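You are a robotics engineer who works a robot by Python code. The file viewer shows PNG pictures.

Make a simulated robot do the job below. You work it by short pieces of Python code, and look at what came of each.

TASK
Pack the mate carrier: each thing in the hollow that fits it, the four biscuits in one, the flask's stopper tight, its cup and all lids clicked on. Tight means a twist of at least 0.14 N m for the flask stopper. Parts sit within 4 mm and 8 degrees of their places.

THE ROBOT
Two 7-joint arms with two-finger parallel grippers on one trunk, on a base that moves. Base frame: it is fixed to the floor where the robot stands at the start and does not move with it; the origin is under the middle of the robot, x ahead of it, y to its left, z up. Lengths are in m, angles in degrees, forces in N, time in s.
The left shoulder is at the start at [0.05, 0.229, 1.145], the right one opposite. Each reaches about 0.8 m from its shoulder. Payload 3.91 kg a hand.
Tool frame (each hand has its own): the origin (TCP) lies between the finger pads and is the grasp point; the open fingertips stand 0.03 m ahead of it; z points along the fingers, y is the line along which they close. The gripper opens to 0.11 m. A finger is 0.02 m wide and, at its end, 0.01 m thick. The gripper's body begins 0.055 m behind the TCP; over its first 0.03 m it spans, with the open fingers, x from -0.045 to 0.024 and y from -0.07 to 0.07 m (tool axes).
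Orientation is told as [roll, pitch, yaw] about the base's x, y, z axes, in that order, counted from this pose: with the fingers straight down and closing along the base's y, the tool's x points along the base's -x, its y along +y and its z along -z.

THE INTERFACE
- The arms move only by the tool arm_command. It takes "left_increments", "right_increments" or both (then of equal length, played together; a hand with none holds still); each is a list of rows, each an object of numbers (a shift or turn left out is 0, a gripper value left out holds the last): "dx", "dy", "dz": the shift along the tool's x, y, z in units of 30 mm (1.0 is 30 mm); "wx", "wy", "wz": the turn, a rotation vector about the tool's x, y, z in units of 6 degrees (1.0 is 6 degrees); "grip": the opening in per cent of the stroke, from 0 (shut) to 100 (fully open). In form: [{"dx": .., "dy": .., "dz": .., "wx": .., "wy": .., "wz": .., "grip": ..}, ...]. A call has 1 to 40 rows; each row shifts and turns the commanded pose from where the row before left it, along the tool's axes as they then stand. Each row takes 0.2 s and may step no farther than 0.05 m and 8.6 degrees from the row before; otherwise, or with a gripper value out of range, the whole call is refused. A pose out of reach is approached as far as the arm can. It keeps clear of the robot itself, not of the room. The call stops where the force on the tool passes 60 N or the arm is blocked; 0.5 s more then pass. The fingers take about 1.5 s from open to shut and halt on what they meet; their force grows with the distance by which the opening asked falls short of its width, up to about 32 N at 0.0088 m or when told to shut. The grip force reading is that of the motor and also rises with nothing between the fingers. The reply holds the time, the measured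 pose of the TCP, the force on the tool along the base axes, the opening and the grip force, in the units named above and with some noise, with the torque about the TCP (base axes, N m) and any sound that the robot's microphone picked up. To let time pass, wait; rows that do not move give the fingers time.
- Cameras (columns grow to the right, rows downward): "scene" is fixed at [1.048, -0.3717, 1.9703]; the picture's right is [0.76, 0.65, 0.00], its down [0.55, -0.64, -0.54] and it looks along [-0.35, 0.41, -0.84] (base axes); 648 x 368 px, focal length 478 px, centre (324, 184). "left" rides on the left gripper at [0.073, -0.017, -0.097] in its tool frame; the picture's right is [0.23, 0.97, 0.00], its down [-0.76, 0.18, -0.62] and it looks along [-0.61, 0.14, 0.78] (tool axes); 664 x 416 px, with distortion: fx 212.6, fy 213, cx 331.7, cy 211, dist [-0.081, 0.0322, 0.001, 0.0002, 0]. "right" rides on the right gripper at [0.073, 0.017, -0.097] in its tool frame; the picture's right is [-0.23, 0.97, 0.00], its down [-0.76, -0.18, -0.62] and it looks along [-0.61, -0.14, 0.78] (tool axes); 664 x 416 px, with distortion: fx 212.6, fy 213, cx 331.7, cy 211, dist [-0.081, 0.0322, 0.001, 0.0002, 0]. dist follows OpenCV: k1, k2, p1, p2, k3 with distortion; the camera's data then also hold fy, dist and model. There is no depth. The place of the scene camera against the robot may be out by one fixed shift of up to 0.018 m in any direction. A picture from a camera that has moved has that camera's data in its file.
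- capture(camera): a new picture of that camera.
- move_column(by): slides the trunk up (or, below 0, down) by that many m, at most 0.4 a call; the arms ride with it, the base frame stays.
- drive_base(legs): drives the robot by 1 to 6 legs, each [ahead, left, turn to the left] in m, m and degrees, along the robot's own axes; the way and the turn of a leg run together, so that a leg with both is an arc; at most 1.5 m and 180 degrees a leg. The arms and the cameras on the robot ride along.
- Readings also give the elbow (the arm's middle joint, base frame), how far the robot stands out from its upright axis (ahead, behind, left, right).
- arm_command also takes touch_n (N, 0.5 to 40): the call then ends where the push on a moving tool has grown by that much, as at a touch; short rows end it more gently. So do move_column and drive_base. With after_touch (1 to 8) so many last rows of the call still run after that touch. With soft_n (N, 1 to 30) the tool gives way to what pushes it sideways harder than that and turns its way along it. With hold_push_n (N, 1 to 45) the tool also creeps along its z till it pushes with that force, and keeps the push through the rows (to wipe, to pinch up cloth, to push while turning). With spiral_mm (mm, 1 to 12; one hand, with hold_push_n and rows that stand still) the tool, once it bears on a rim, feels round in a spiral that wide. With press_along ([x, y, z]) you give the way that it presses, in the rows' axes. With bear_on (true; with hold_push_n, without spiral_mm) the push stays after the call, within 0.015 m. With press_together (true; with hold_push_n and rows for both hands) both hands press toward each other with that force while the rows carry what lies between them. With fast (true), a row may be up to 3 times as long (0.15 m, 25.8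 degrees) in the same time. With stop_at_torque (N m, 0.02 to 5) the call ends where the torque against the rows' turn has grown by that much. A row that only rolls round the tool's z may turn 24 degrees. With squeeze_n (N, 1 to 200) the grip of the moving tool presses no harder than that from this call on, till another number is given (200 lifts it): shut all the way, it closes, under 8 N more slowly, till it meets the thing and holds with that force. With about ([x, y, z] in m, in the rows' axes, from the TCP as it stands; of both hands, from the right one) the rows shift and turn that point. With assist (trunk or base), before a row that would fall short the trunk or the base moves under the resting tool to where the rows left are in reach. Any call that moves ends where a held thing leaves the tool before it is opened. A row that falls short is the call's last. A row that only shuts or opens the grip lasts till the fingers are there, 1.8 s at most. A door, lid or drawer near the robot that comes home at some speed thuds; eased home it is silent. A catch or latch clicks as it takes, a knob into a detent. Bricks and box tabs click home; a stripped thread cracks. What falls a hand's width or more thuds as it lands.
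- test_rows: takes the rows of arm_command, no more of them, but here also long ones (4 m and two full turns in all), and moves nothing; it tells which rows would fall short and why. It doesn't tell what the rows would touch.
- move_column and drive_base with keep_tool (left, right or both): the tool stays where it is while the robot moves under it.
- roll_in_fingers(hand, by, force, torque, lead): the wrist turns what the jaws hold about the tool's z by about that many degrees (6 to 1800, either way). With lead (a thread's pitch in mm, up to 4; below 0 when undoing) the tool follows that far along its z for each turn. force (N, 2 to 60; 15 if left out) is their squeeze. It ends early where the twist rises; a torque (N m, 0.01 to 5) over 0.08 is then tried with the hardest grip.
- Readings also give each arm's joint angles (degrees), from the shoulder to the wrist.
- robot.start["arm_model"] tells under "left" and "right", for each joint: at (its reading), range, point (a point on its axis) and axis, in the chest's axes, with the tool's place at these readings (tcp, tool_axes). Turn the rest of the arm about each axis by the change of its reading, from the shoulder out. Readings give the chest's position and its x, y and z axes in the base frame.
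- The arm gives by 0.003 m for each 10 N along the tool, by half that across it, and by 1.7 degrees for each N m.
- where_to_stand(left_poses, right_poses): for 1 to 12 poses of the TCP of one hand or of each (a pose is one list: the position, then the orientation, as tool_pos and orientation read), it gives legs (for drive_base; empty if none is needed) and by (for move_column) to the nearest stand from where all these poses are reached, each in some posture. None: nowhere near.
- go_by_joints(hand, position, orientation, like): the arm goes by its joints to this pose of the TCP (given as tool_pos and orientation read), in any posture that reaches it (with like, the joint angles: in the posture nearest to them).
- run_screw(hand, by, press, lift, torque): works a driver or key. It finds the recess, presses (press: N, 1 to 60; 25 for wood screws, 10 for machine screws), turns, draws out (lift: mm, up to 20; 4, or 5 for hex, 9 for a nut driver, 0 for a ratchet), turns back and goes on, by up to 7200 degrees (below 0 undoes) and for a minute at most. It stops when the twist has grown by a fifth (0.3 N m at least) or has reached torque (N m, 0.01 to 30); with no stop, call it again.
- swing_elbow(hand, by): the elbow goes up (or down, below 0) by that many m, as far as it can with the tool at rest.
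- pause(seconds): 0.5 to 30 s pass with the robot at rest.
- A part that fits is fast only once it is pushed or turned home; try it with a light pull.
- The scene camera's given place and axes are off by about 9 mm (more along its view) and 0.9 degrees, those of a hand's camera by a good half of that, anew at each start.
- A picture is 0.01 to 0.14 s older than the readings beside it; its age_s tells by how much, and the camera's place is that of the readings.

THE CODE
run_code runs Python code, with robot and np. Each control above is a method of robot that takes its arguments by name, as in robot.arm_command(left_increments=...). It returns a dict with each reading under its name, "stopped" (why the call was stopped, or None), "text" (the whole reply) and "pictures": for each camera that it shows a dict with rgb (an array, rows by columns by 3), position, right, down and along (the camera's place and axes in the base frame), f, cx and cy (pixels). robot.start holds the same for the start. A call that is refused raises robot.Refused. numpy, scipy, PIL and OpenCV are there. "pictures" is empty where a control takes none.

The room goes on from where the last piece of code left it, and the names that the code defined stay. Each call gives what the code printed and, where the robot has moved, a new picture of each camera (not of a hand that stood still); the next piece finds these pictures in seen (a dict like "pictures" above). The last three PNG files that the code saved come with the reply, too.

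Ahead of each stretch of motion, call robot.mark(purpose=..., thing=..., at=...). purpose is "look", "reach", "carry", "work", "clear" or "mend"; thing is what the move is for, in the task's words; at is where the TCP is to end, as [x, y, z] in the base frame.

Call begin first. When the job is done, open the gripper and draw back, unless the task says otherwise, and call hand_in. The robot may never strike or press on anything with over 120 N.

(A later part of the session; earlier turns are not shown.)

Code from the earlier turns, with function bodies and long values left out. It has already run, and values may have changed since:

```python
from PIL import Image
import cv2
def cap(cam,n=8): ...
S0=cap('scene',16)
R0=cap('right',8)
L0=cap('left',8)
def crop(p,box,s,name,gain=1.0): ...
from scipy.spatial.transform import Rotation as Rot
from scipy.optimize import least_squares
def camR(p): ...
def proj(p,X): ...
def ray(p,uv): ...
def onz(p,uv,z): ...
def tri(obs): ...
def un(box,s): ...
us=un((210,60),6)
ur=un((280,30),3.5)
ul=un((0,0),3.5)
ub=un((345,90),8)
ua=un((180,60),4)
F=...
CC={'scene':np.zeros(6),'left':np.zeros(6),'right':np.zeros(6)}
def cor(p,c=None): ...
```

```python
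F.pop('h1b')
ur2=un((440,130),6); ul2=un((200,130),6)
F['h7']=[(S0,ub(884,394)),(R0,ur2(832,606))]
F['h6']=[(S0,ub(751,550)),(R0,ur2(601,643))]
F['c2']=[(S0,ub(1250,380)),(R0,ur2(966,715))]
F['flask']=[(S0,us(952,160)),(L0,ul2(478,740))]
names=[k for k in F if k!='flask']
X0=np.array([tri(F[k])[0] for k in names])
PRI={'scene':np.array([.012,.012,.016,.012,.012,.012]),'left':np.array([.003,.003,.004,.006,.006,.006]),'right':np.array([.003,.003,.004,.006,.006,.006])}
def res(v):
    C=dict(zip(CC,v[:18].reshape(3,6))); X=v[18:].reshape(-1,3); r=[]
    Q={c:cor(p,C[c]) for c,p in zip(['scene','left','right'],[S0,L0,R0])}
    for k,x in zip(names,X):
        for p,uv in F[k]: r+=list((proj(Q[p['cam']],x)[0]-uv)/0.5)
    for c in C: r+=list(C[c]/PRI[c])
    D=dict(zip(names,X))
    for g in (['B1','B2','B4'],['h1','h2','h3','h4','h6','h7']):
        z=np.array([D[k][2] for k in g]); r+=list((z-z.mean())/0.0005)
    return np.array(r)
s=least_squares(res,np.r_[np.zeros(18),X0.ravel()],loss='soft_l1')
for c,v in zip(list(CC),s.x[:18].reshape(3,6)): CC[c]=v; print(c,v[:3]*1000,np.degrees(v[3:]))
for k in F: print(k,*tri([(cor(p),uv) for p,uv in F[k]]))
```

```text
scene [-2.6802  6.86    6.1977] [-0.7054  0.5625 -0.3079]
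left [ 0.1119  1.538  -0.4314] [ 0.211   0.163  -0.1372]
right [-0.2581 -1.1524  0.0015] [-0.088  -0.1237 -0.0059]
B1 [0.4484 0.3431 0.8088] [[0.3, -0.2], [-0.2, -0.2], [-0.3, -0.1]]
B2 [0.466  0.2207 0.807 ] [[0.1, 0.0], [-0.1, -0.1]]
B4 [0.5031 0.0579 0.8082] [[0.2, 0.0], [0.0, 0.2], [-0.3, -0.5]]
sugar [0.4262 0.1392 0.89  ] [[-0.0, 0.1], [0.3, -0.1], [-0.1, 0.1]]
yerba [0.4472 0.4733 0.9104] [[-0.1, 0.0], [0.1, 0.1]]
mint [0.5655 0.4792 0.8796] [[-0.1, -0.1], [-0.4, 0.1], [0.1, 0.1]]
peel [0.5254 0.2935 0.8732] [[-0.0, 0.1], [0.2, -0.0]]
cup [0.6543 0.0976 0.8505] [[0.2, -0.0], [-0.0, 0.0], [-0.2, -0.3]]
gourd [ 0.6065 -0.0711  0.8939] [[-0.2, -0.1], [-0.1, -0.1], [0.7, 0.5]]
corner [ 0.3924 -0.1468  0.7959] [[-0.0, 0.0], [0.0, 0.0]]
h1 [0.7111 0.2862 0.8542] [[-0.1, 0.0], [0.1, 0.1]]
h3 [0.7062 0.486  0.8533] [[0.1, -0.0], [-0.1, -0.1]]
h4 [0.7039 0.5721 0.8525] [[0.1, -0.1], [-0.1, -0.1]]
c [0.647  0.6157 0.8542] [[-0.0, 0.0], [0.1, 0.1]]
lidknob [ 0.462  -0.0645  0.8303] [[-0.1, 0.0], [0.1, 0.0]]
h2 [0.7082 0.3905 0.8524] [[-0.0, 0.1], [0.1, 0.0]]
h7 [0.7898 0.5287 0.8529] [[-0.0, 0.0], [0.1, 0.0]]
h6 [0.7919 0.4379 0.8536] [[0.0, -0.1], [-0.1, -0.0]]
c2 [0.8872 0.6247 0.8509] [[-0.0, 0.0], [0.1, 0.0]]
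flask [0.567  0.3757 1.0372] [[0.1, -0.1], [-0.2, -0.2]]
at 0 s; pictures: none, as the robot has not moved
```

```python
from scipy.ndimage import map_coordinates, gaussian_filter
def rays_c(p,uv):
    uv=np.atleast_2d(uv); xd=(uv[:,0]-p['cx'])/p['f']; yd=(uv[:,1]-p['cy'])/p.get('fy',p['f']); x,y=xd.copy(),yd.copy()
    if 'dist' in p:
        k1,k2,p1,p2,k3=p['dist']
        for i in range(60):
            r2=x*x+y*y; f=1+k1*r2+k2*r2*r2
            x,y=0.5*x+0.5*(xd-2*p1*x*y-p2*(r2+2*x*x))/f, 0.5*y+0.5*(yd-p1*(r2+2*y*y)-2*p2*x*y)/f
    return np.stack([x,y,np.ones_like(x)],1)
def circ(c,a): return np.stack([c[0]+c[3]*np.cos(a),c[1]+c[3]*np.sin(a),c[2]+0*a],1)
def fl(p): return p['fl'] if 'fl' in p else p['rgb'].astype(np.float32)
def snap(p,uv,n,w=2.0,thr=6):
    im=fl(p); t=np.arange(-w-.5,w+.51,.125); P=uv[:,None,:]+t[None,:,None]*n[:,None,:]
    v=np.stack([map_coordinates(im[...,k],[P[...,1],P[...,0]],order=3,mode='nearest') for k in range(3)],-1)
    g=np.linalg.norm(v[:,8:]-v[:,:-8],axis=-1); tt=t[4:-4]; i=g.argmax(1); gm=g.max(1)
    H,W=im.shape[:2]
    ok=(i>0)&(i<len(tt)-1)&(gm>thr)&(uv[:,0]>3)&(uv[:,0]<W-4)&(uv[:,1]>3)&(uv[:,1]<H-4)
    return uv+tt[i][:,None]*n,ok,gm
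def cedges(p,c,w=2.0,thr=8,N=72,arc=None):
    q=cor(p); a=np.linspace(0,2*np.pi,N,endpoint=False)
    if arc is not None: # (centre rel. to direction toward the camera, half width) deg
        a0=np.arctan2(q['position'][1]-c[1],q['position'][0]-c[0]); a=a0+np.radians(arc[0]+np.linspace(-arc[1],arc[1],N))
    uv=proj(q,circ(c,a)); t=proj(q,circ(c,a+1e-3))-uv; t/=np.linalg.norm(t,axis=1)[:,None]; n=np.stack([t[:,1],-t[:,0]],1)
    c2=np.array(c,float); c2[3]+=1e-4; sc=np.abs(((proj(q,circ(c2,a))-uv)*n).sum(1))/1e-4
    e,ok,gm=snap(p,uv,n,w,thr)
    return dict(p=p,uv=e[ok],d=rays_c(p,e[ok]) if ok.any() else np.zeros((0,3)),sc=sc[ok])
def cres(E,c,cc=None):
    q=cor(E['p'],cc); d=E['d']@camR(q); X=q['position']+d*((c[2]-q['position'][2])/d[:,2])[:,None]
    return (np.hypot(X[:,0]-c[0],X[:,1]-c[1])-c[3])*E['sc']
def fitc(ps,c,fix=(),ws=(2.5,1.5,1.0),arc=None,thr=8):
    c=np.array(c,float); fr=[i for i in range(4) if i not in fix]
    for w in ws:
        Es=[cedges(p,c,w,arc=arc,thr=thr) for p in ps]
        def f(v):
            cc=c.copy(); cc[fr]=v; return np.concatenate([cres(E,cc) for E in Es])
        s=least_squares(f,c[fr],loss='cauchy',f_scale=0.3,x_scale=0.001); c[fr]=s.x
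    return c,round(float(np.median(np.abs(s.fun))),2),len(s.fun)
def show(p,curves,box,s,name,gain=1.2,pts=()):
    q=cor(p); box=[int(b) for b in box]; a=np.clip(fl(p)*gain,0,255).astype(np.uint8)
    im=Image.fromarray(a).crop(box); im=np.array(im.resize((int(im.width*s),int(im.height*s)),Image.LANCZOS))
    for c in curves:
        c=np.array(c,float); X=circ(c,np.linspace(0,2*np.pi,90)) if c.ndim==1 else c
        if ((X-q['position'])@q['along']).min()<0.01: continue
        uv=(proj(q,X)-box[:2]+.5)*s-.5
        cv2.polylines(im,[np.clip(uv*16,-1e6,1e6).astype(np.int32)],False,(0,255,255),1,cv2.LINE_AA,4)
    for u in pts:
        u=(np.array(u)-box[:2]+.5)*s-.5; cv2.circle(im,(int(u[0]),int(u[1])),2,(255,0,255),-1)
    Image.fromarray(im).save(name)
ZT=0.797; ZC=0.853
Sc=cor(S0)
H={}
for k,(x,y,r) in {'h1':(313,692,.041),'h2':(481,506,.037),'h3':(628,344,.033),'h4':(752,207,.029),'h5':(595,735,.025),'h6':(751,550,.021),'h7':(884,394,.018)}.items():
    c=np.r_[onz(Sc,ub(x,y),ZC),r]; H[k],e,n=fitc([S0],c,fix=(2,)); print(k,H[k],e,n)
O={}
for k,(x,y,z,r,ps) in {'sugar':(371,517,.89,.022,[S0,R0,L0]),'yerba':(862,113,.91,.03,[S0,L0]),'mint':(1050,266,.88,.018,[S0,R0,L0]),'peel':(748,453,.873,.015,[S0,R0]),'cup':(682,902,.85,.028,[S0,R0,L0]),'gourd':(330,1055,.894,.038,[S0,R0,L0]),
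   'B1':(690,396,.806,.027,[S0,R0,L0]),'B2':(557,561,.806,.027,[S0,R0,L0]),'B3':(731,675,.806,.027,[S0,R0,L0]),'B4':(381,815,.806,.027,[S0,R0,L0]),
   'Ls':(131,943,.81,.027,[S0,R0,L0]),'Lm':(562,765,.81,.022,[S0,L0]),'Lp':(519,1003,.81,.019,[S0,R0,L0]),'Ly':(1017,1119,.81,.034,[S0,R0]),'stop':(792,1060,.82,.021,[S0])}.items():
    c=np.r_[onz(Sc,us(x,y),z),r]; O[k],e,n=fitc(ps,c,fix=(2,) if len(ps)==1 else ()); print(k,O[k],e,n)
allc=list(H.values())+list(O.values())
show(S0,allc,(210,60,510,280),5,'a.png');show(R0,allc,(300,60,664,280),4,'b.png');show(L0,allc,(0,20,400,280),4,'c.png')
```

```text
h1 [0.7104 0.2875 0.853  0.0384] 0.11 72
h2 [0.7079 0.3904 0.853  0.0347] 0.11 72
h3 [0.7055 0.4861 0.853  0.0311] 0.12 72
h4 [0.7036 0.5718 0.853  0.0276] 0.06 72
h5 [0.7943 0.3372 0.853  0.0241] 0.12 72
h6 [0.7918 0.438  0.853  0.0205] 0.12 72
h7 [0.7897 0.5287 0.853  0.0168] 0.0 72
sugar [0.4276 0.1391 0.8889 0.0216] 0.13 216
yerba [0.4472 0.4726 0.9126 0.03  ] 0.21 129
mint [0.566  0.4779 0.8797 0.0187] 0.21 169
peel [0.5261 0.2923 0.8752 0.0155] 0.19 127
cup [0.6542 0.0963 0.8515 0.0286] 0.19 156
gourd [ 0.6082 -0.0719  0.894   0.0351] 0.22 106
B1 [0.4477 0.3438 0.8078 0.0263] 0.18 175
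B2 [0.4658 0.2204 0.8073 0.0265] 0.12 163
B3 [0.5742 0.2252 0.8037 0.0287] 0.33 132
B4 [0.5027 0.0572 0.8051 0.0285] 0.25 167
Ls [ 0.4625 -0.0653  0.8068  0.0276] 0.26 160
Lm [0.5465 0.1358 0.8071 0.0231] 0.23 116
Lp [0.6178 0.0281 0.8109 0.0192] 0.34 154
Ly [0.8211 0.1297 0.8064 0.0348] 0.24 116
stop [0.7332 0.08   0.82   0.0224] 0.22 60
at 0 s; pictures: a.png, b.png, c.png
```

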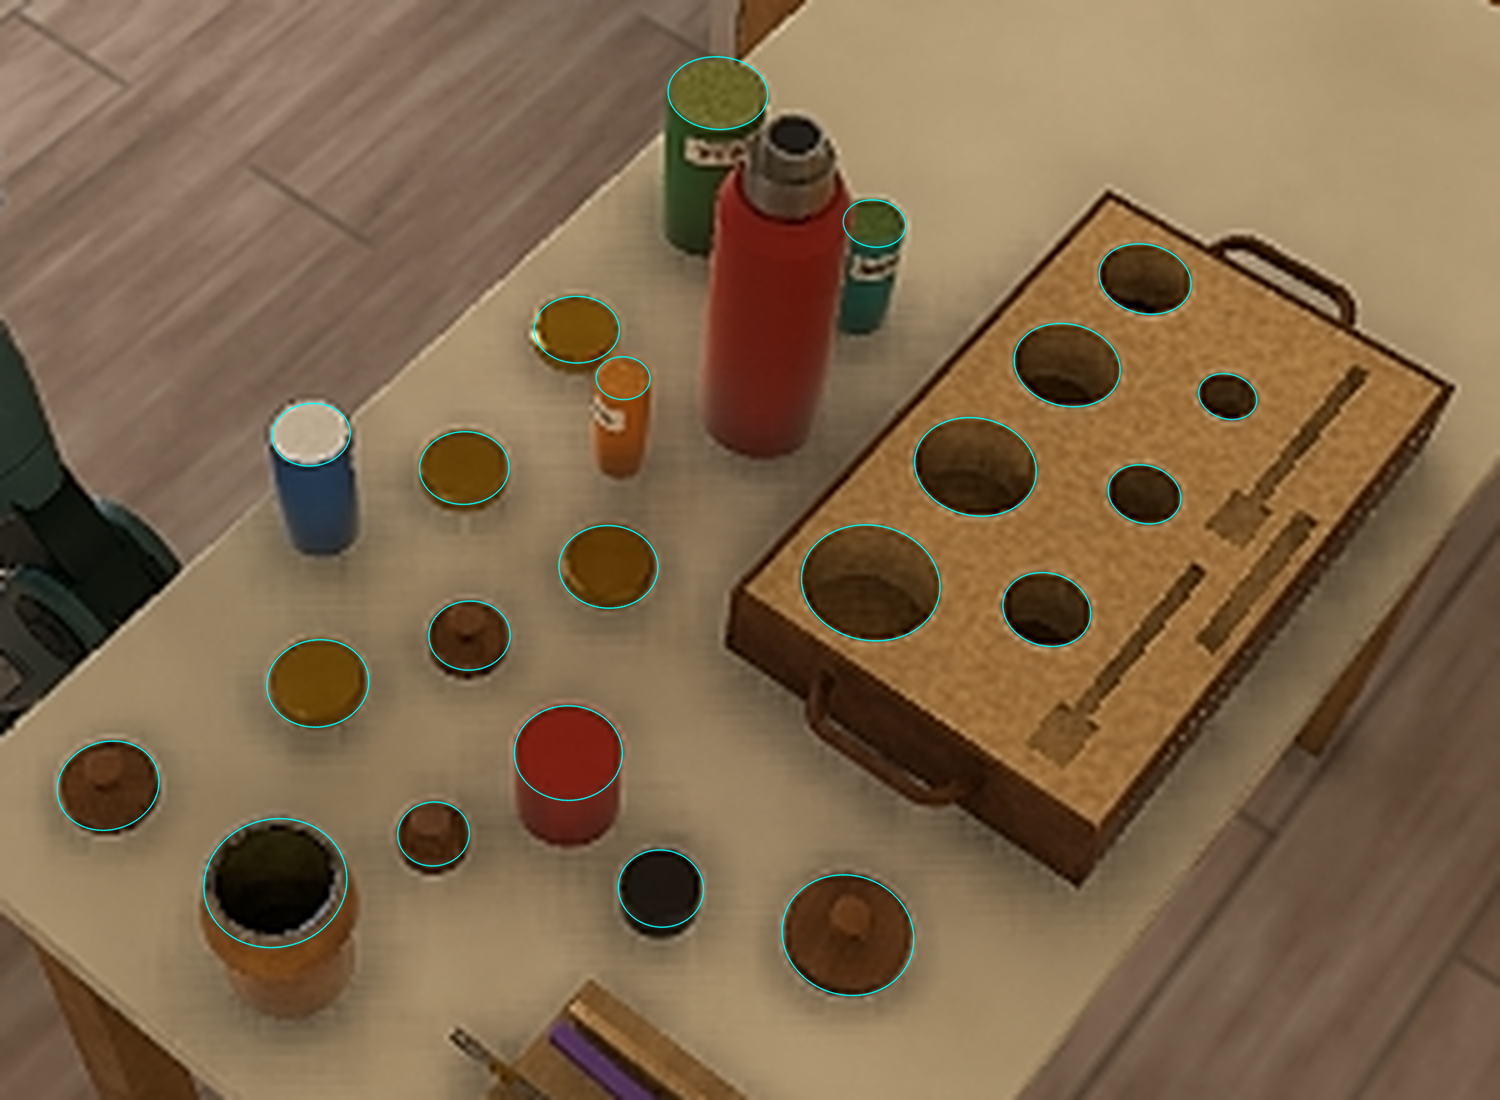

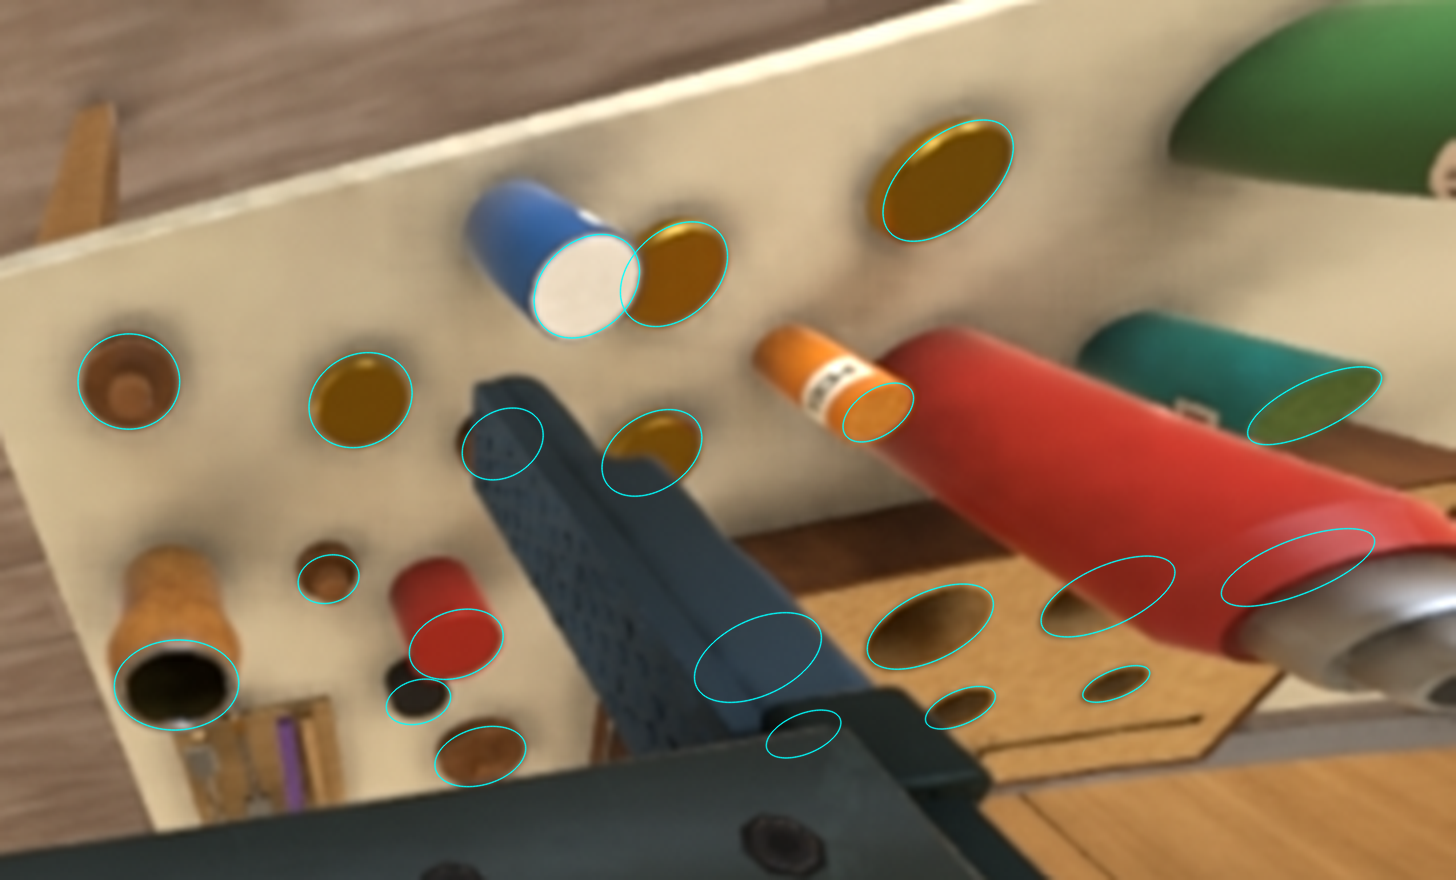

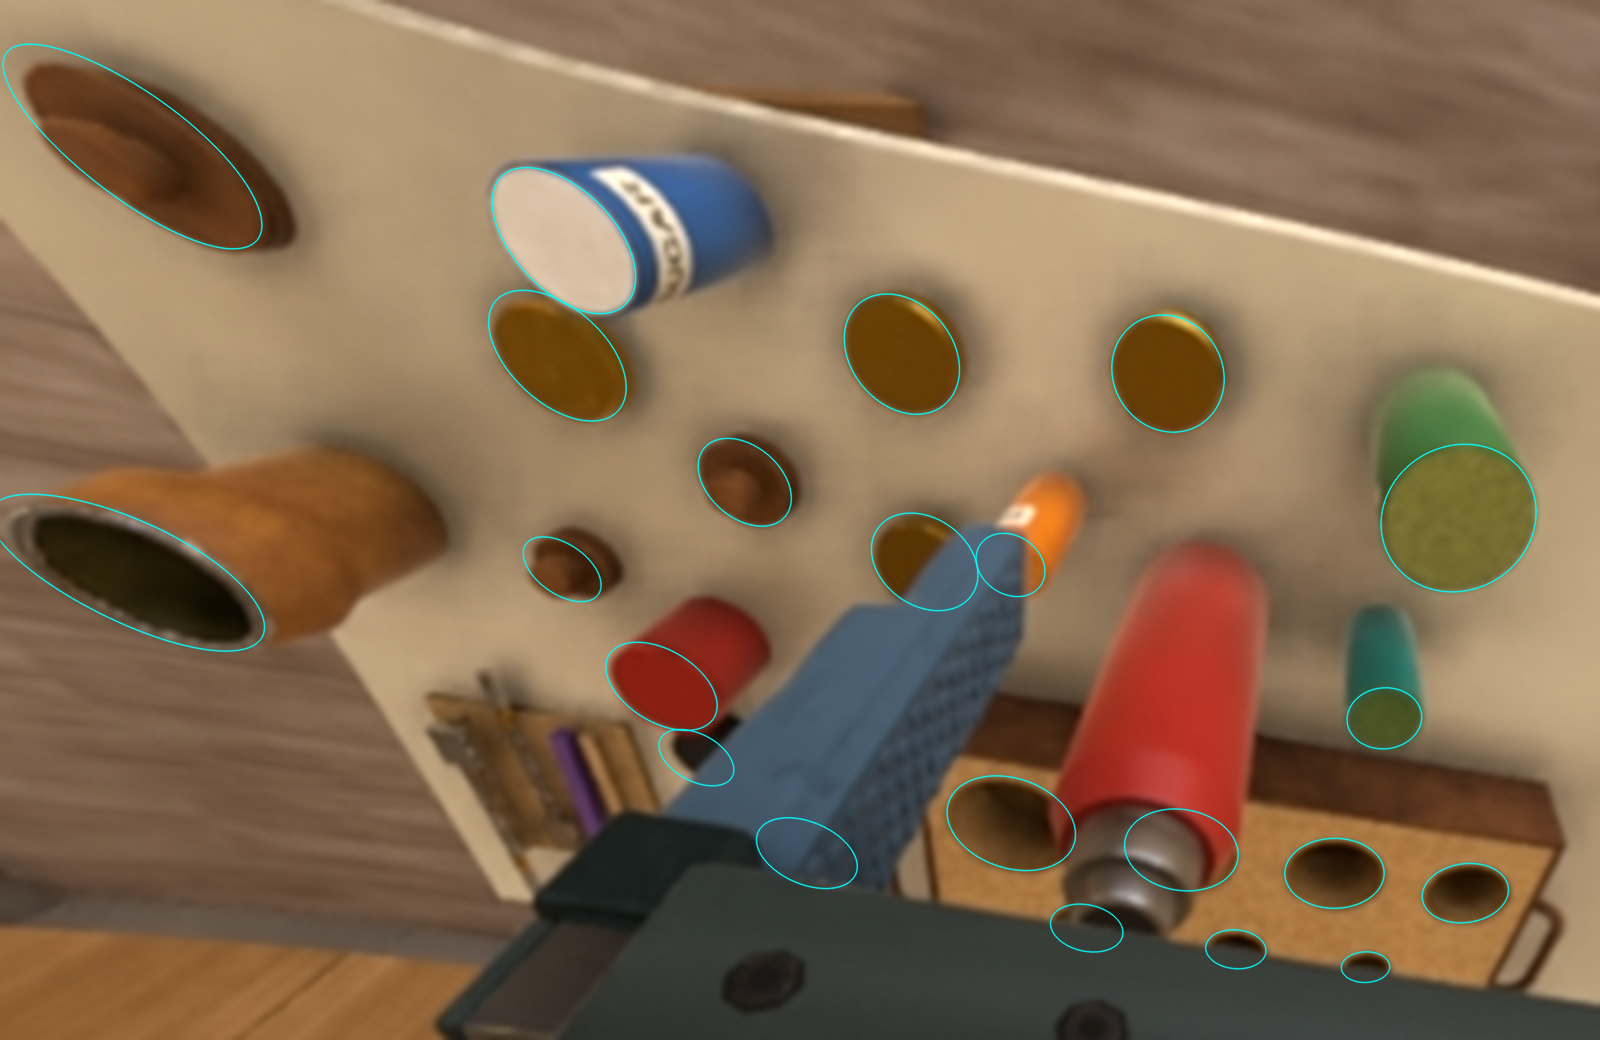

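```python
def sedges(p,xy,r,z0,z1,w=2.0,N=20,thr=8):
    q=cor(p); v=np.array(xy)-q['position'][:2]; D=np.linalg.norm(v); a0=np.arctan2(-v[1],-v[0]); da=np.arccos(r/D); U=[];SC=[]
    for sg in (1,-1):
        z=np.linspace(z0,z1,N); o=np.array([np.cos(a0+sg*da),np.sin(a0+sg*da),0]); X=np.c_[np.tile(xy,(N,1)),z]+r*o
        uv=proj(q,X); t=proj(q,X+[0,0,1e-4])-uv; t/=np.linalg.norm(t,axis=1)[:,None]; n=np.stack([t[:,1],-t[:,0]],1)
        sc=np.abs(((proj(q,X+1e-4*o)-uv)*n).sum(1))/1e-4
        e,ok,gm=snap(p,uv,n,w,thr); U.append(e[ok]);SC.append(sc[ok])
    U=np.concatenate(U); return dict(p=p,uv=U,d=rays_c(p,U) if len(U) else np.zeros((0,3)),sc=np.concatenate(SC))
def sres(E,xy,r,cc=None):
    q=cor(E['p'],cc); d=(E['d']@camR(q))[:,:2]; d=d/np.linalg.norm(d,axis=1)[:,None]; v=np.array(xy)-q['position'][:2]
    return (np.abs(d[:,0]*v[1]-d[:,1]*v[0])-r)*E['sc']
def fits(ps,xy,r,z0,z1,ws=(3,2,1.2),fixr=False):
    v=np.r_[xy,r]
    for w in ws:
        Es=[sedges(p,v[:2],v[2],z0,z1,w) for p in ps]
        s=least_squares(lambda u:np.concatenate([sres(E,u[:2],u[2]) for E in Es]+[[(u[2]-r)*(1e5 if fixr else 0)]]),v,loss='soft_l1',f_scale=.3,x_scale=.001); v=s.x
    return v,round(float(np.median(np.abs(s.fun))),2),len(s.fun)
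print('flask',fits([S0,R0,L0],[.567,.376],.036,.84,.98))
print('neck',fits([S0,L0],[.567,.376],.025,1.005,1.02))
print('gourd',fits([S0,R0,L0],[.607,-.071],.033,.805,.83))
for k in ['sugar','yerba','mint','peel','cup']: print(k,fits([S0,R0,L0],O[k][:2],O[k][3],.81,O[k][2]-.005))
Sc=cor(S0); uk=un((290,245),12)
print('slot1',[onz(Sc,ub(*u),ZC) for u in [(562,950),(617,990),(675,922),(619,882),(830,657),(851,676)]])
print('slot2',[onz(Sc,ub(*u),ZC) for u in [(848,600),(906,640),(957,577),(903,542),(1090,342),(1112,355)]])
print('slot3',[onz(Sc,ub(*u),ZC) for u in [(830,787),(858,807),(1030,596),(1000,577)]])
print('rack',[onz(Sc,uk(*u),ZT+.004) for u in [(88,542),(580,948),(938,497),(457,128)]])
print('straws',[onz(Sc,uk(*u),ZT+.008) for u in [(128,258),(695,700),(185,487),(773,965),(375,248),(770,585),(413,190),(862,535)]])
print('table',[onz(Sc,u,ZT) for u in [(192,223),(351,360),(559,87),(419,17)]])
print('feet',[onz(Sc,np.array(u)/3.5,0.0) for u in [(665,930)]])
fx,fy=.567,.376
cs=[[fx,fy,z,r] for z,r in [(ZT,.0365),(.985,.0365),(1.0,.028),(1.02,.025),(1.037,.017)]]+[[.607,-.071,z,r] for z,r in [(ZT,.033),(.84,.033),(.87,.041),(.894,.033)]]
show(S0,cs,(210,60,410,280),6,'a.png');show(R0,cs,(300,60,664,280),4,'b.png');show(L0,cs,(0,20,400,280),4,'c.png')
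```

```text
flask (array([0.5682, 0.3761, 0.0375]), 0.32, 104)
neck (array([0.5697, 0.3757, 0.0242]), 0.33, 67)
gourd (array([ 0.6115, -0.0718,  0.032 ]), 0.21, 112)
sugar (array([0.428 , 0.1384, 0.0216]), 0.36, 104)
yerba (array([0.4479, 0.4734, 0.0298]), 0.36, 87)
mint (array([0.5658, 0.4785, 0.0186]), 0.27, 119)
peel (array([0.5263, 0.293 , 0.0155]), 0.28, 108)
cup (array([0.6557, 0.0963, 0.0272]), 0.2, 115)
slot1 [array([0.8349, 0.2599, 0.853 ]), array([0.8574, 0.2594, 0.853 ]), array([0.8573, 0.2936, 0.853 ]), array([0.8343, 0.2941, 0.853 ]), array([0.8381, 0.4179, 0.853 ]), array([0.8479, 0.416 , 0.853 ])]
slot2 [array([0.8296, 0.4426, 0.853 ]), array([0.8542, 0.4416, 0.853 ]), array([0.8534, 0.4765, 0.853 ]), array([0.8307, 0.4768, 0.853 ]), array([0.834 , 0.5995, 0.853 ]), array([0.8433, 0.5996, 0.853 ])]
slot3 [array([0.8673, 0.3727, 0.853 ]), array([0.8789, 0.3722, 0.853 ]), array([0.8772, 0.4865, 0.853 ]), array([0.8649, 0.4865, 0.853 ])]
rack [array([ 0.7361, -0.0989,  0.801 ]), array([ 0.8684, -0.0964,  0.801 ]), array([0.8646, 0.026 , 0.801 ]), array([0.7335, 0.0231, 0.801 ])]
straws [array([ 0.7009, -0.0476,  0.805 ]), array([ 0.8543, -0.0427,  0.805 ]), array([ 0.7444, -0.0776,  0.805 ]), array([ 0.9006, -0.0745,  0.805 ]), array([ 0.7394, -0.011 ,  0.805 ]), array([ 0.8506, -0.0135,  0.805 ]), array([0.7368, 0.0045, 0.805 ]), array([0.8583, 0.0076, 0.805 ])]
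table [array([ 0.3919, -0.1464,  0.797 ]), array([ 0.9456, -0.1405,  0.797 ]), array([0.9198, 0.987 , 0.797 ]), array([0.3695, 0.968 , 0.797 ])]
feet [array([ 0.0963, -0.1337,  0.    ])]
at 0 s; pictures: a.png, b.png, c.png
```

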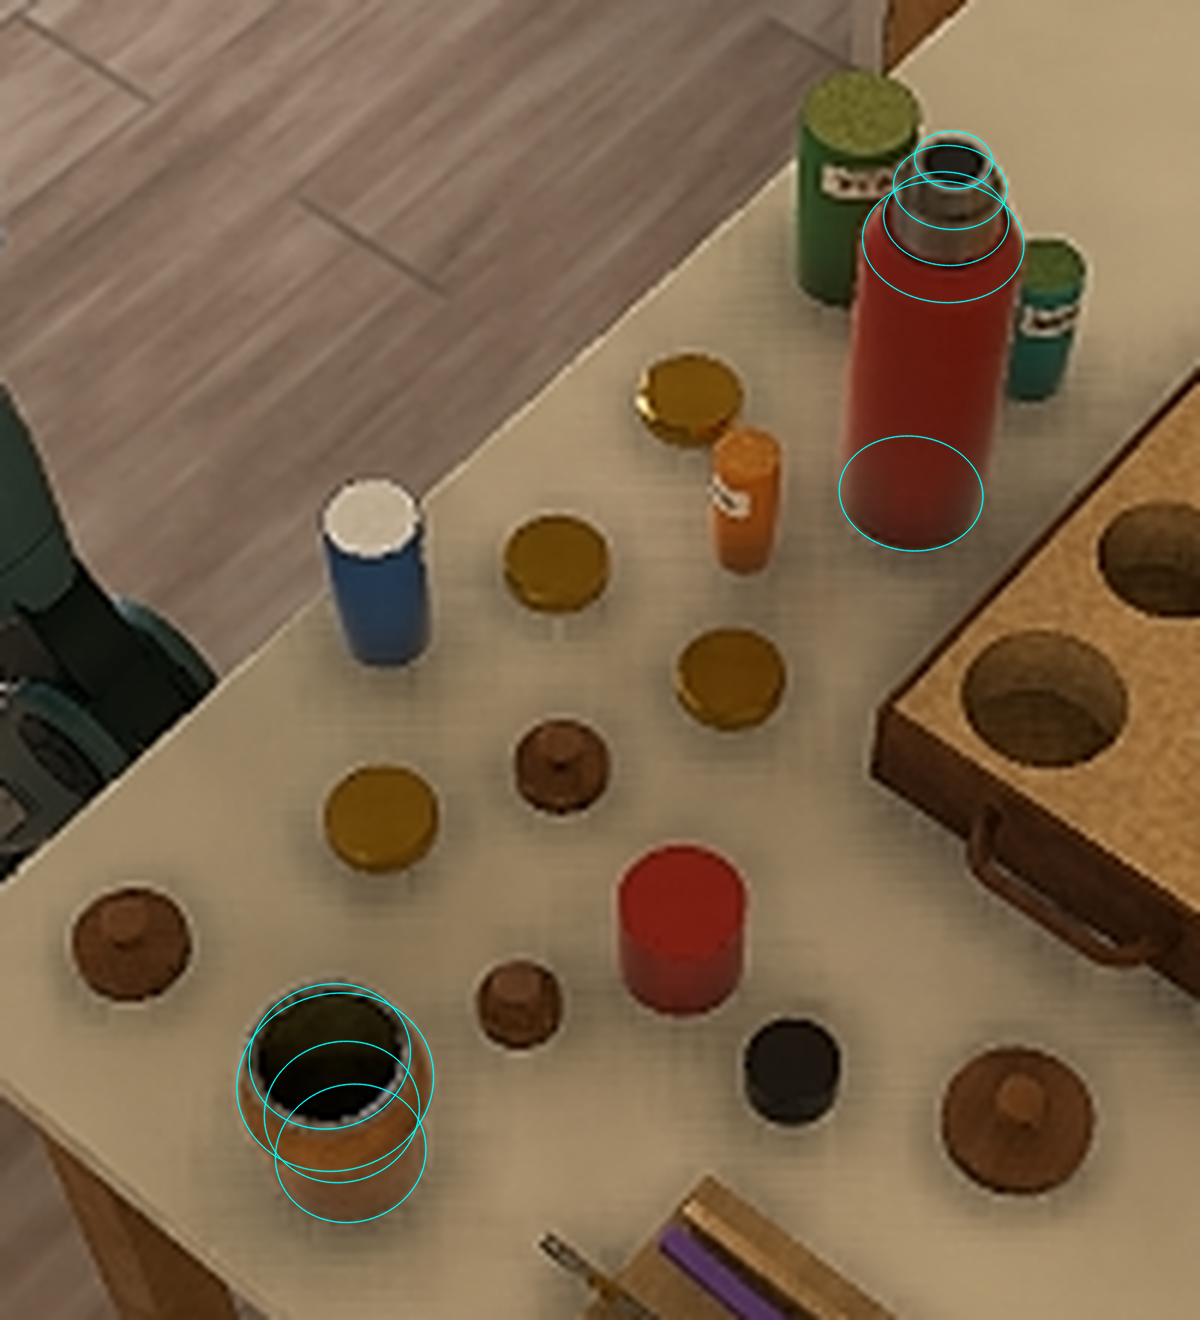

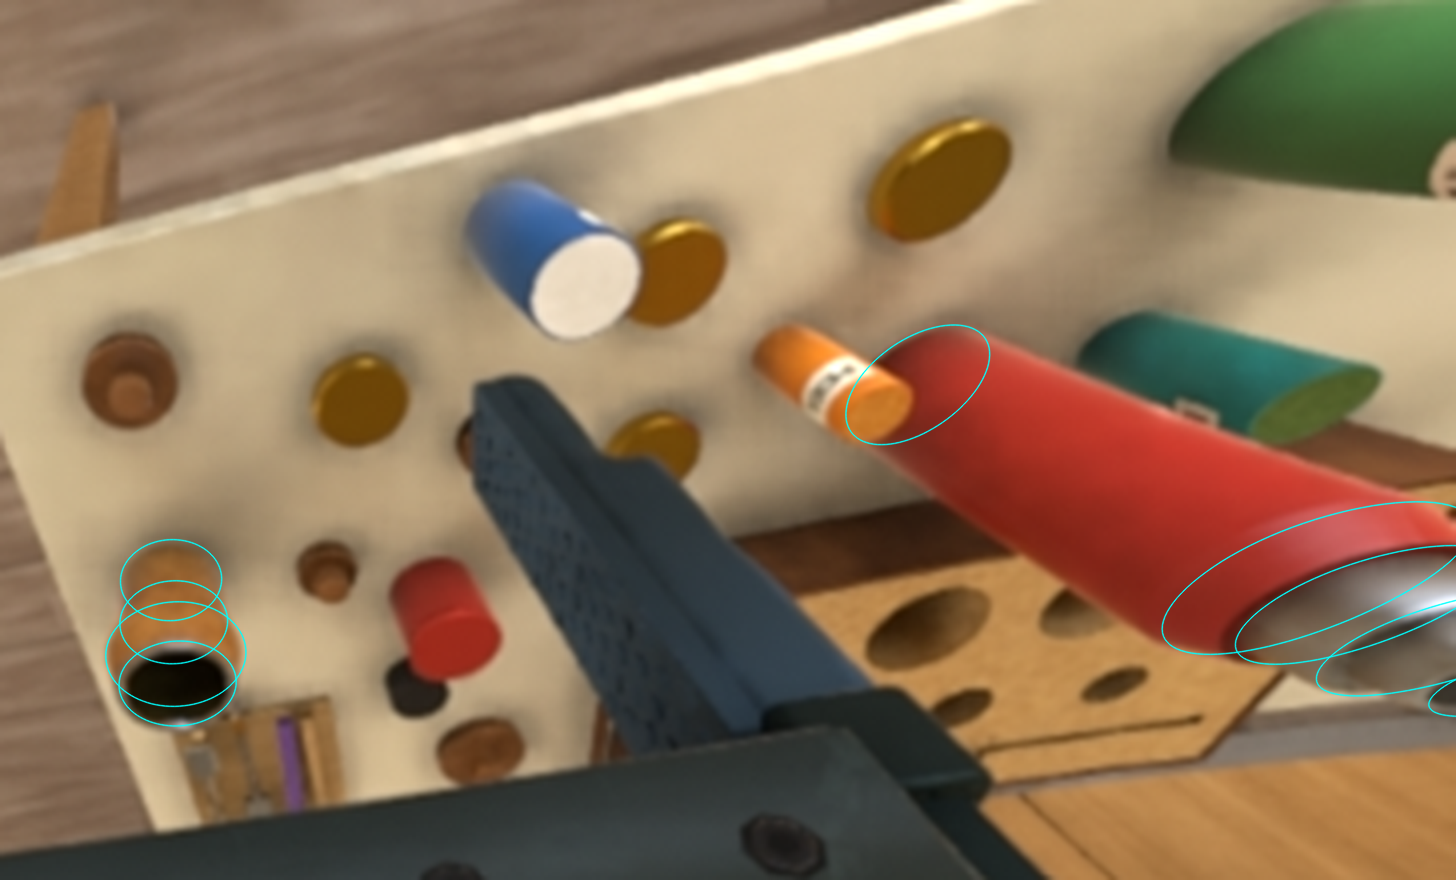

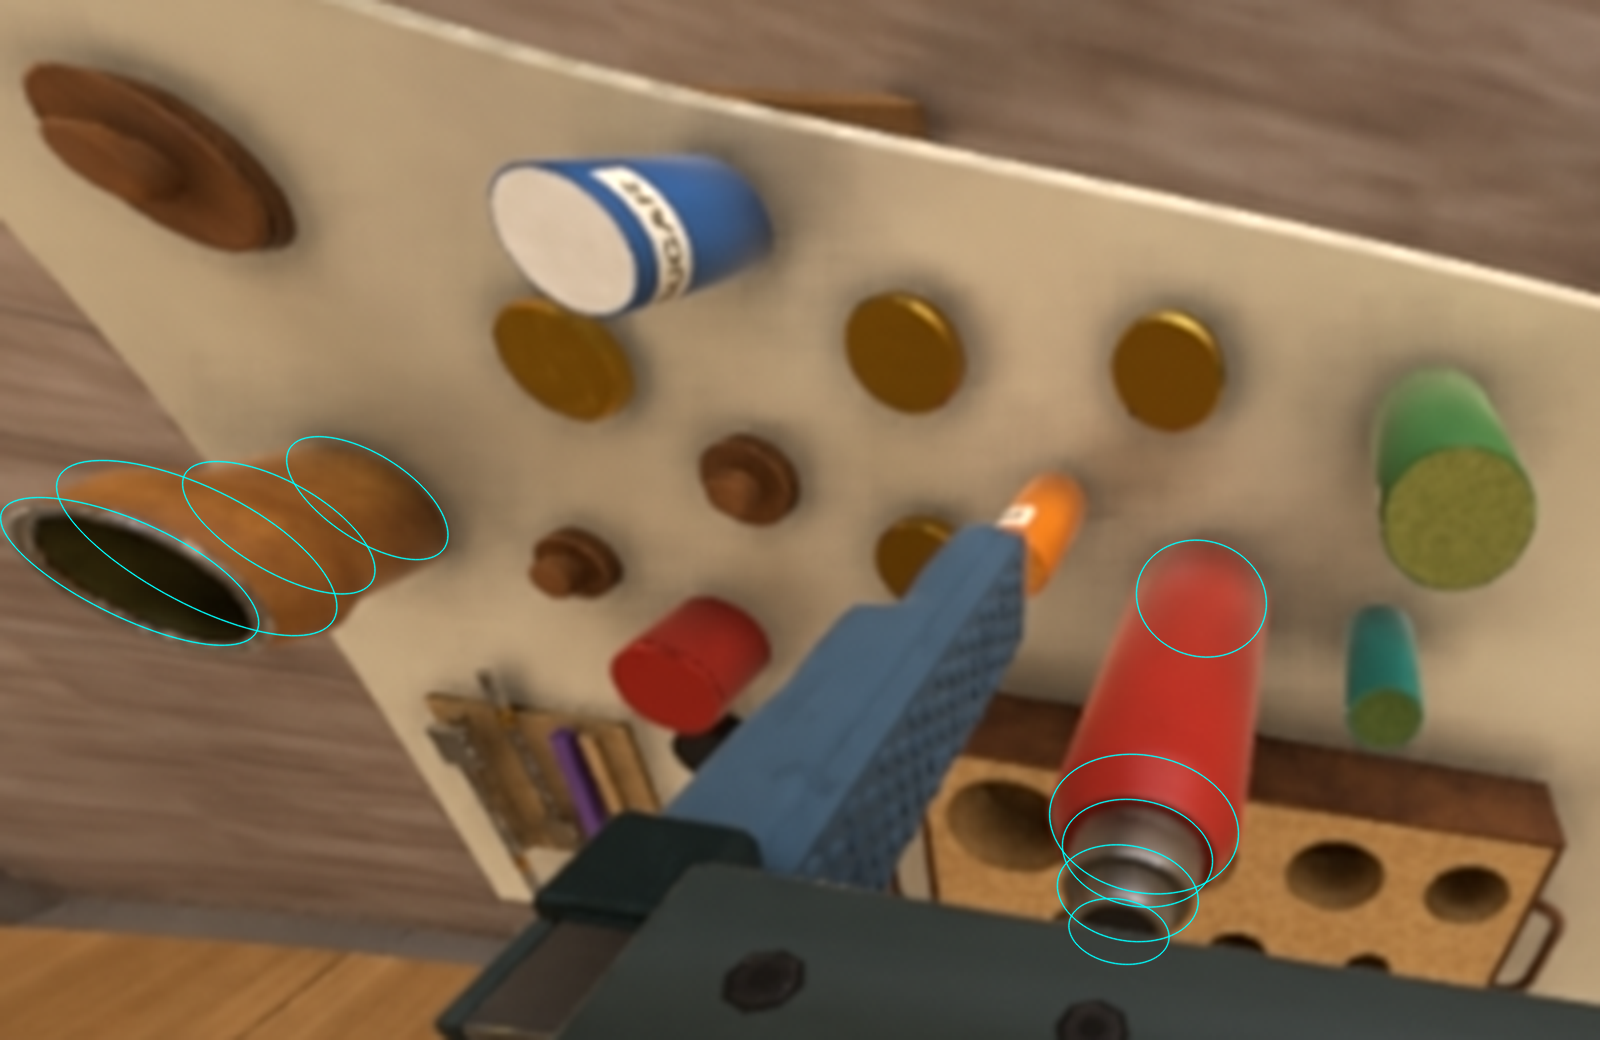

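```python
def ony(p,uv,y):
    d=ray(p,uv); return p['position']+d*(y-p['position'][1])/d[1]
for n,u,y in [('emblem',(448,110),0),('pelvis',(500,445),0),('belt',(480,405),0),('kneeR',(455,600),-.12),('kneeL',(675,425),.12),('shinR',(500,650),-.12)]:
    print(n,ony(Sc,np.array(u)/3.5,y))
AM=robot.start['arm_model']
RB=np.diag([-1.,1,-1])
def ori2R(o): return Rot.from_euler('xyz',o,degrees=True).as_matrix()@RB
def R2ori(R): return Rot.from_matrix(R@RB.T).as_euler('xyz',degrees=True)
def fk(h,q):
    m=AM[h]; R=np.eye(3); t=np.zeros(3); P=[]
    for i in range(7):
        p=np.array(m['point'][i]); a=np.array(m['axis'][i]); P.append(R@p+t)
        Ri=cv2.Rodrigues(a/np.linalg.norm(a)*np.radians(q[i]-m['at'][i]))[0]
        t=R@(p-Ri@p)+t; R=R@Ri
    return R@np.array(m['tcp'])+t, R@np.array(m['tool_axes']).T, np.array(P)
for e in (2,10,20,30,45,60,90,120,144):
    q=np.array(AM['right']['at']);q[3]=e; P=fk('right',q)[2]; print(e,np.linalg.norm(P[5]-P[1]))
for poses in ([[.845,.34,.885,0,0,90],[.84,.52,.885,0,0,90],[.872,.43,.885,0,0,90],[.8,-.045,.83,0,0,0],[.8,-.076,.83,0,0,0]],
  [[.845,.34,.885,0,0,-90],[.8,-.045,.83,0,0,0]],[[.872,.43,.885,0,0,90]]):
    r=robot.where_to_stand(right_poses=poses); print(r['text'])
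# hole depth
for k,a in [('h1',50),('h2',45)]:
    c=H[k].copy(); c[2]=.81; print(k,fitc([S0],c,fix=(0,1,3),arc=(180,a),thr=2))
crop(S0,(120,0,240,150),7,'a.png',2)
crop(S0,(290,0,380,60),10,'b.png',2)
```

```text
emblem [0.1436 0.     1.2167]
pelvis [-0.0524  0.      0.7101]
belt [-0.0533  0.      0.7676]
kneeR [-0.0098 -0.12    0.6225]
kneeL [0.0639 0.12   0.7235]
shinR [ 0.04   -0.12    0.5847]
2 0.6106425836472836
10 0.6112033910112874
20 0.6077191514249972
30 0.5996110574103317
45 0.5789238095078161
60 0.5483342932987609
90 0.45970526969274156
120 0.3397760040743206
144 0.22675966864215086
legs: [[1.125, 0.45, 0.0]]
by: 0.0
legs: [[0.15, 0.225, 0.0], [0.0, 0.0, 60.0]]
by: 0.0
legs: [[0.15, 0.45, 0.0], [0.0, 0.0, 60.0]]
by: 0.0
h1 (array([0.7104, 0.2875, 0.802 , 0.0384]), 0.12, 72)
h2 (array([0.7079, 0.3904, 0.8017, 0.0347]), 0.13, 72)
at 0 s; pictures: scene, a.png, b.png
```

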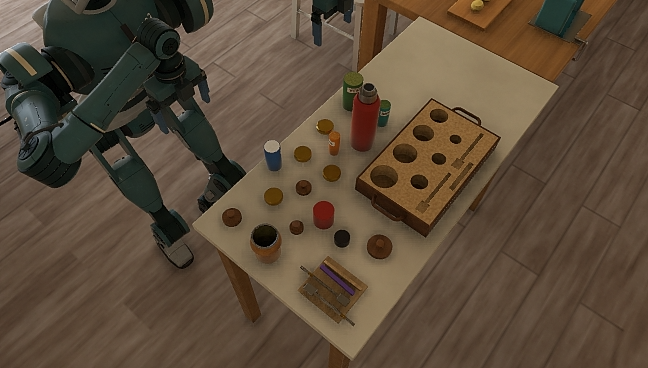

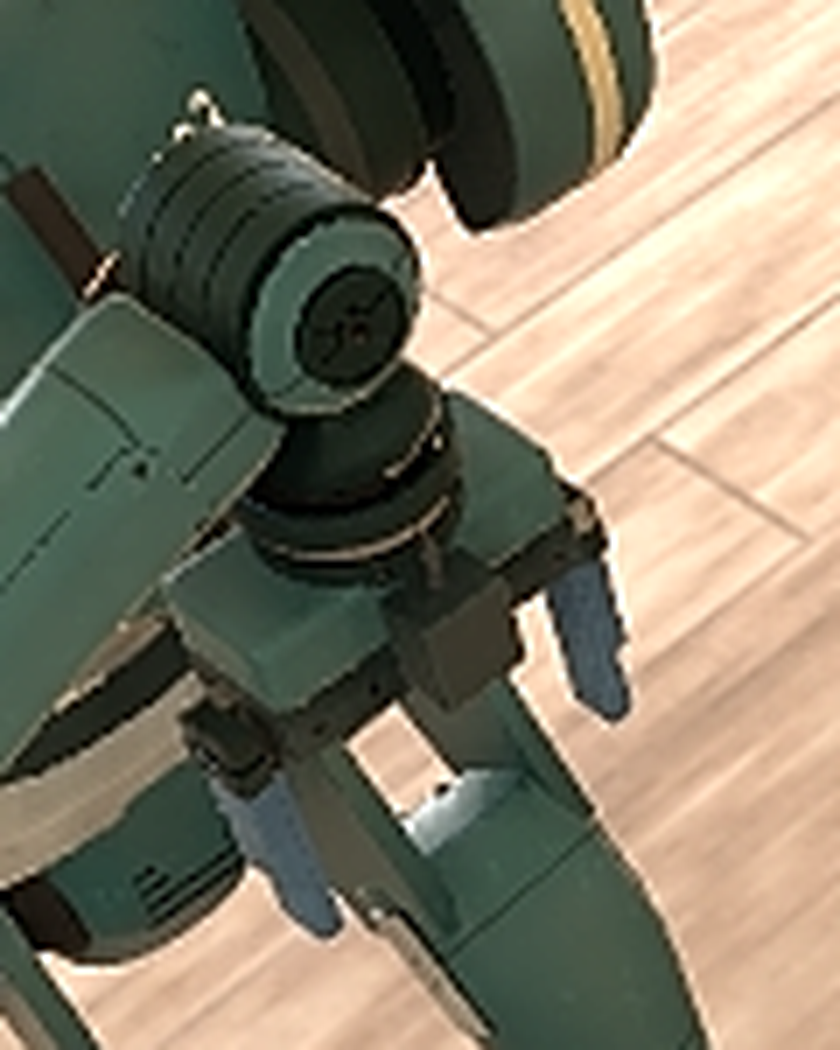

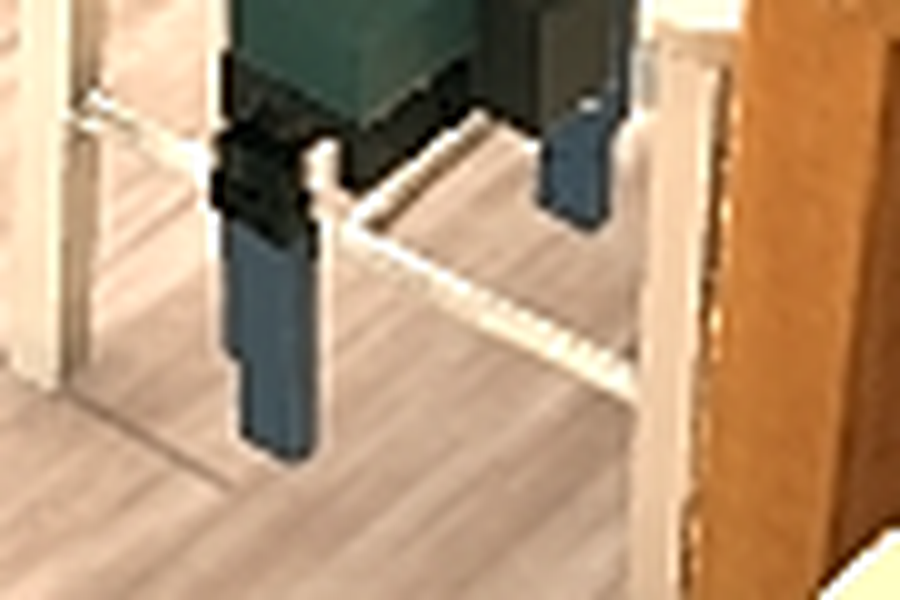

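```python
import time
for x in (.78,.82,.86,.90,.94):
    t=time.time()
    r=robot.where_to_stand(right_poses=[[x,.15,.9,0,0,0]],left_poses=[[x,.6,.9,0,0,0]]); print(x,r['text'].replace('\n',' '),time.time()-t)
r=robot.where_to_stand(right_poses=[[.845,.33,.885,0,0,90],[.84,.51,.885,0,0,90],[.872,.43,.885,0,0,90],[.8,-.076,.83,0,0,0]],left_poses=[[.704,.572,.885,0,0,0],[.466,.22,.83,0,0,-30]]);print(r['text'])
crop(S0,(40,60,260,280),6,'a.png',2)
```

```text
0.78 legs: [[0.225, 0.375, 0.0]] by: 0.0 0.7402873039245605
0.82 legs: [[1.125, 0.225, 0.0]] by: 0.0 0.7064433097839355
0.86 legs: [[1.125, 0.225, 0.0]] by: 0.0 0.6377828121185303
0.9 legs: [[1.125, 0.225, 0.0]] by: 0.0 0.6109066009521484
0.94 legs: [[1.125, 0.225, 0.0]] by: 0.0 0.6228985786437988
legs: None
by: None
at 0 s; pictures: scene, a.png
```

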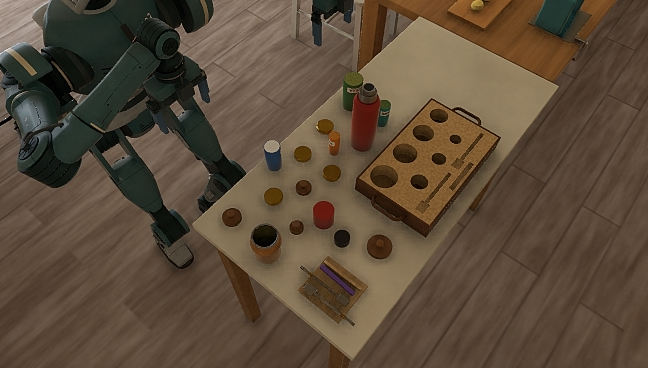

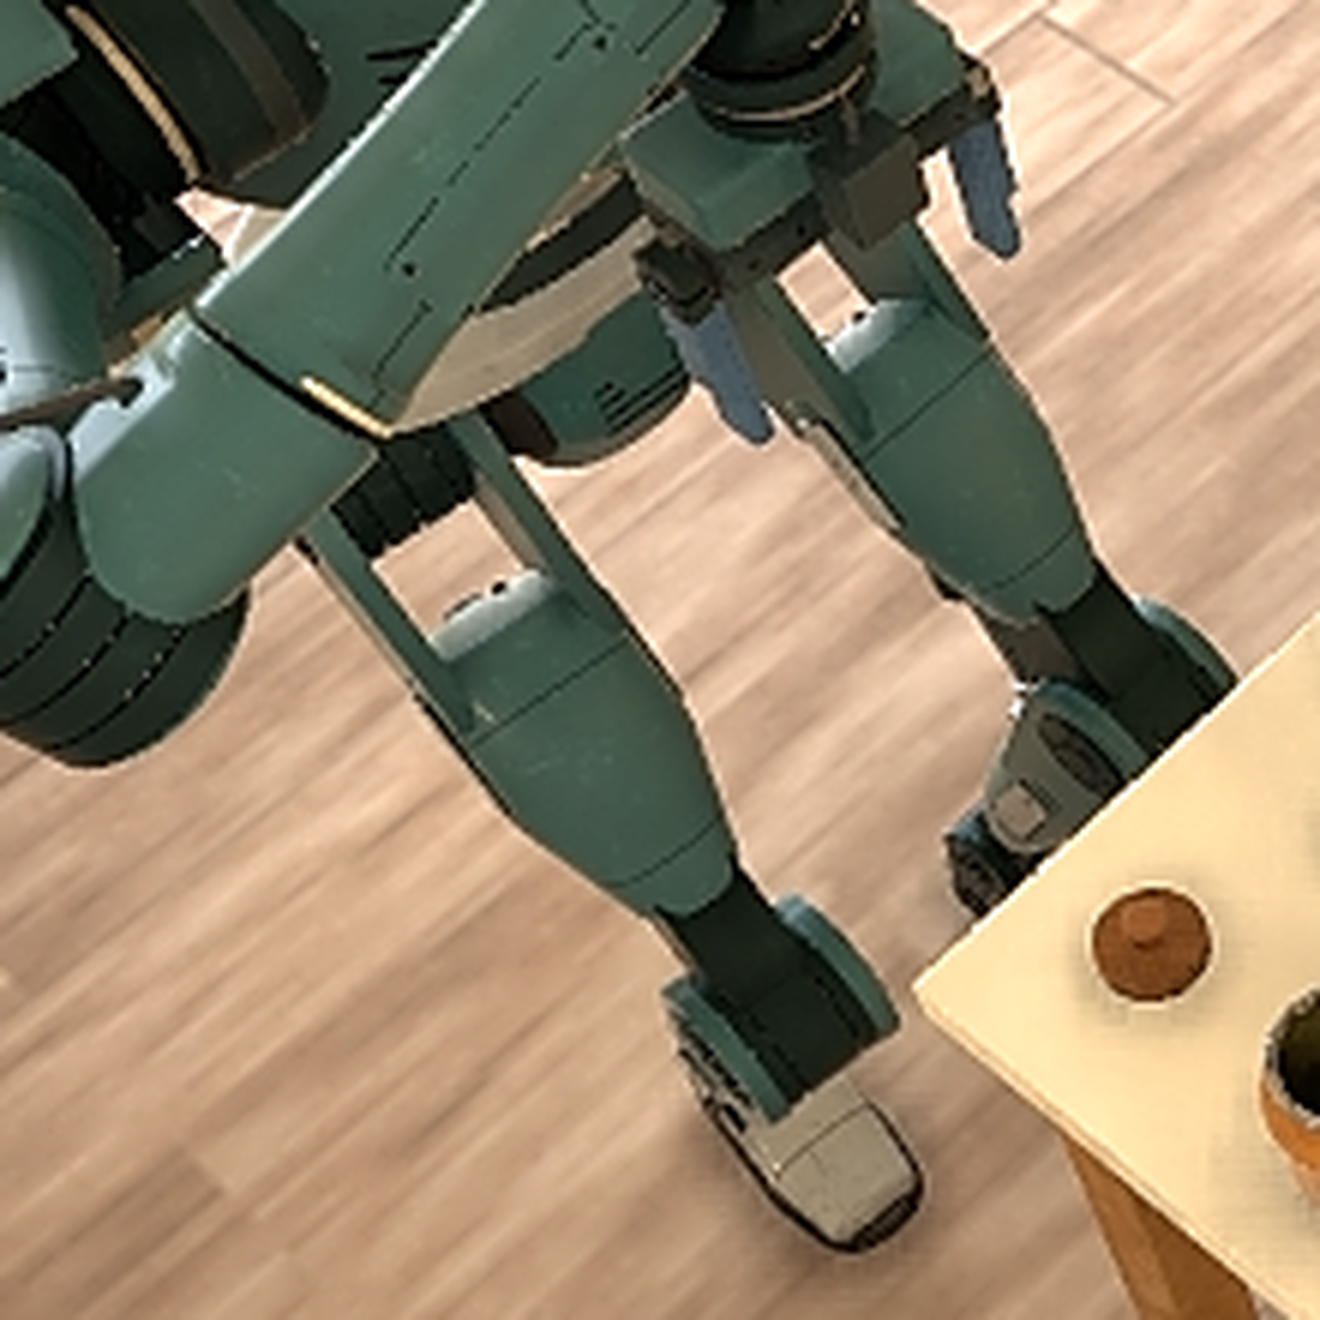

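```python
for xr,xl in ((.85,.65),(.88,.68),(.91,.68),(.86,.72),(.9,.6),(.93,.6),(.96,.6),(.93,.52)):
    r=robot.where_to_stand(right_poses=[[xr,.22,.9,0,0,30],[.3,-.15,1,0,0,30]],left_poses=[[xl,.62,.9,0,0,30],[.3,.8,1,0,0,30]]); print(xr,xl,r['text'].replace('\n',' '))
```

```text
0.85 0.65 legs: [[0.15, 0.375, 0.0], [0.0, 0.0, 30.0]] by: 0.0
0.88 0.68 legs: None by: None
0.91 0.68 legs: None by: None
0.86 0.72 legs: None by: None
0.9 0.6 legs: None by: None
0.93 0.6 legs: None by: None
0.96 0.6 legs: None by: None
0.93 0.52 legs: [[0.15, 0.375, 0.0], [0.0, 0.0, 60.0]] by: 0.0
at 0 s; pictures: scene
```

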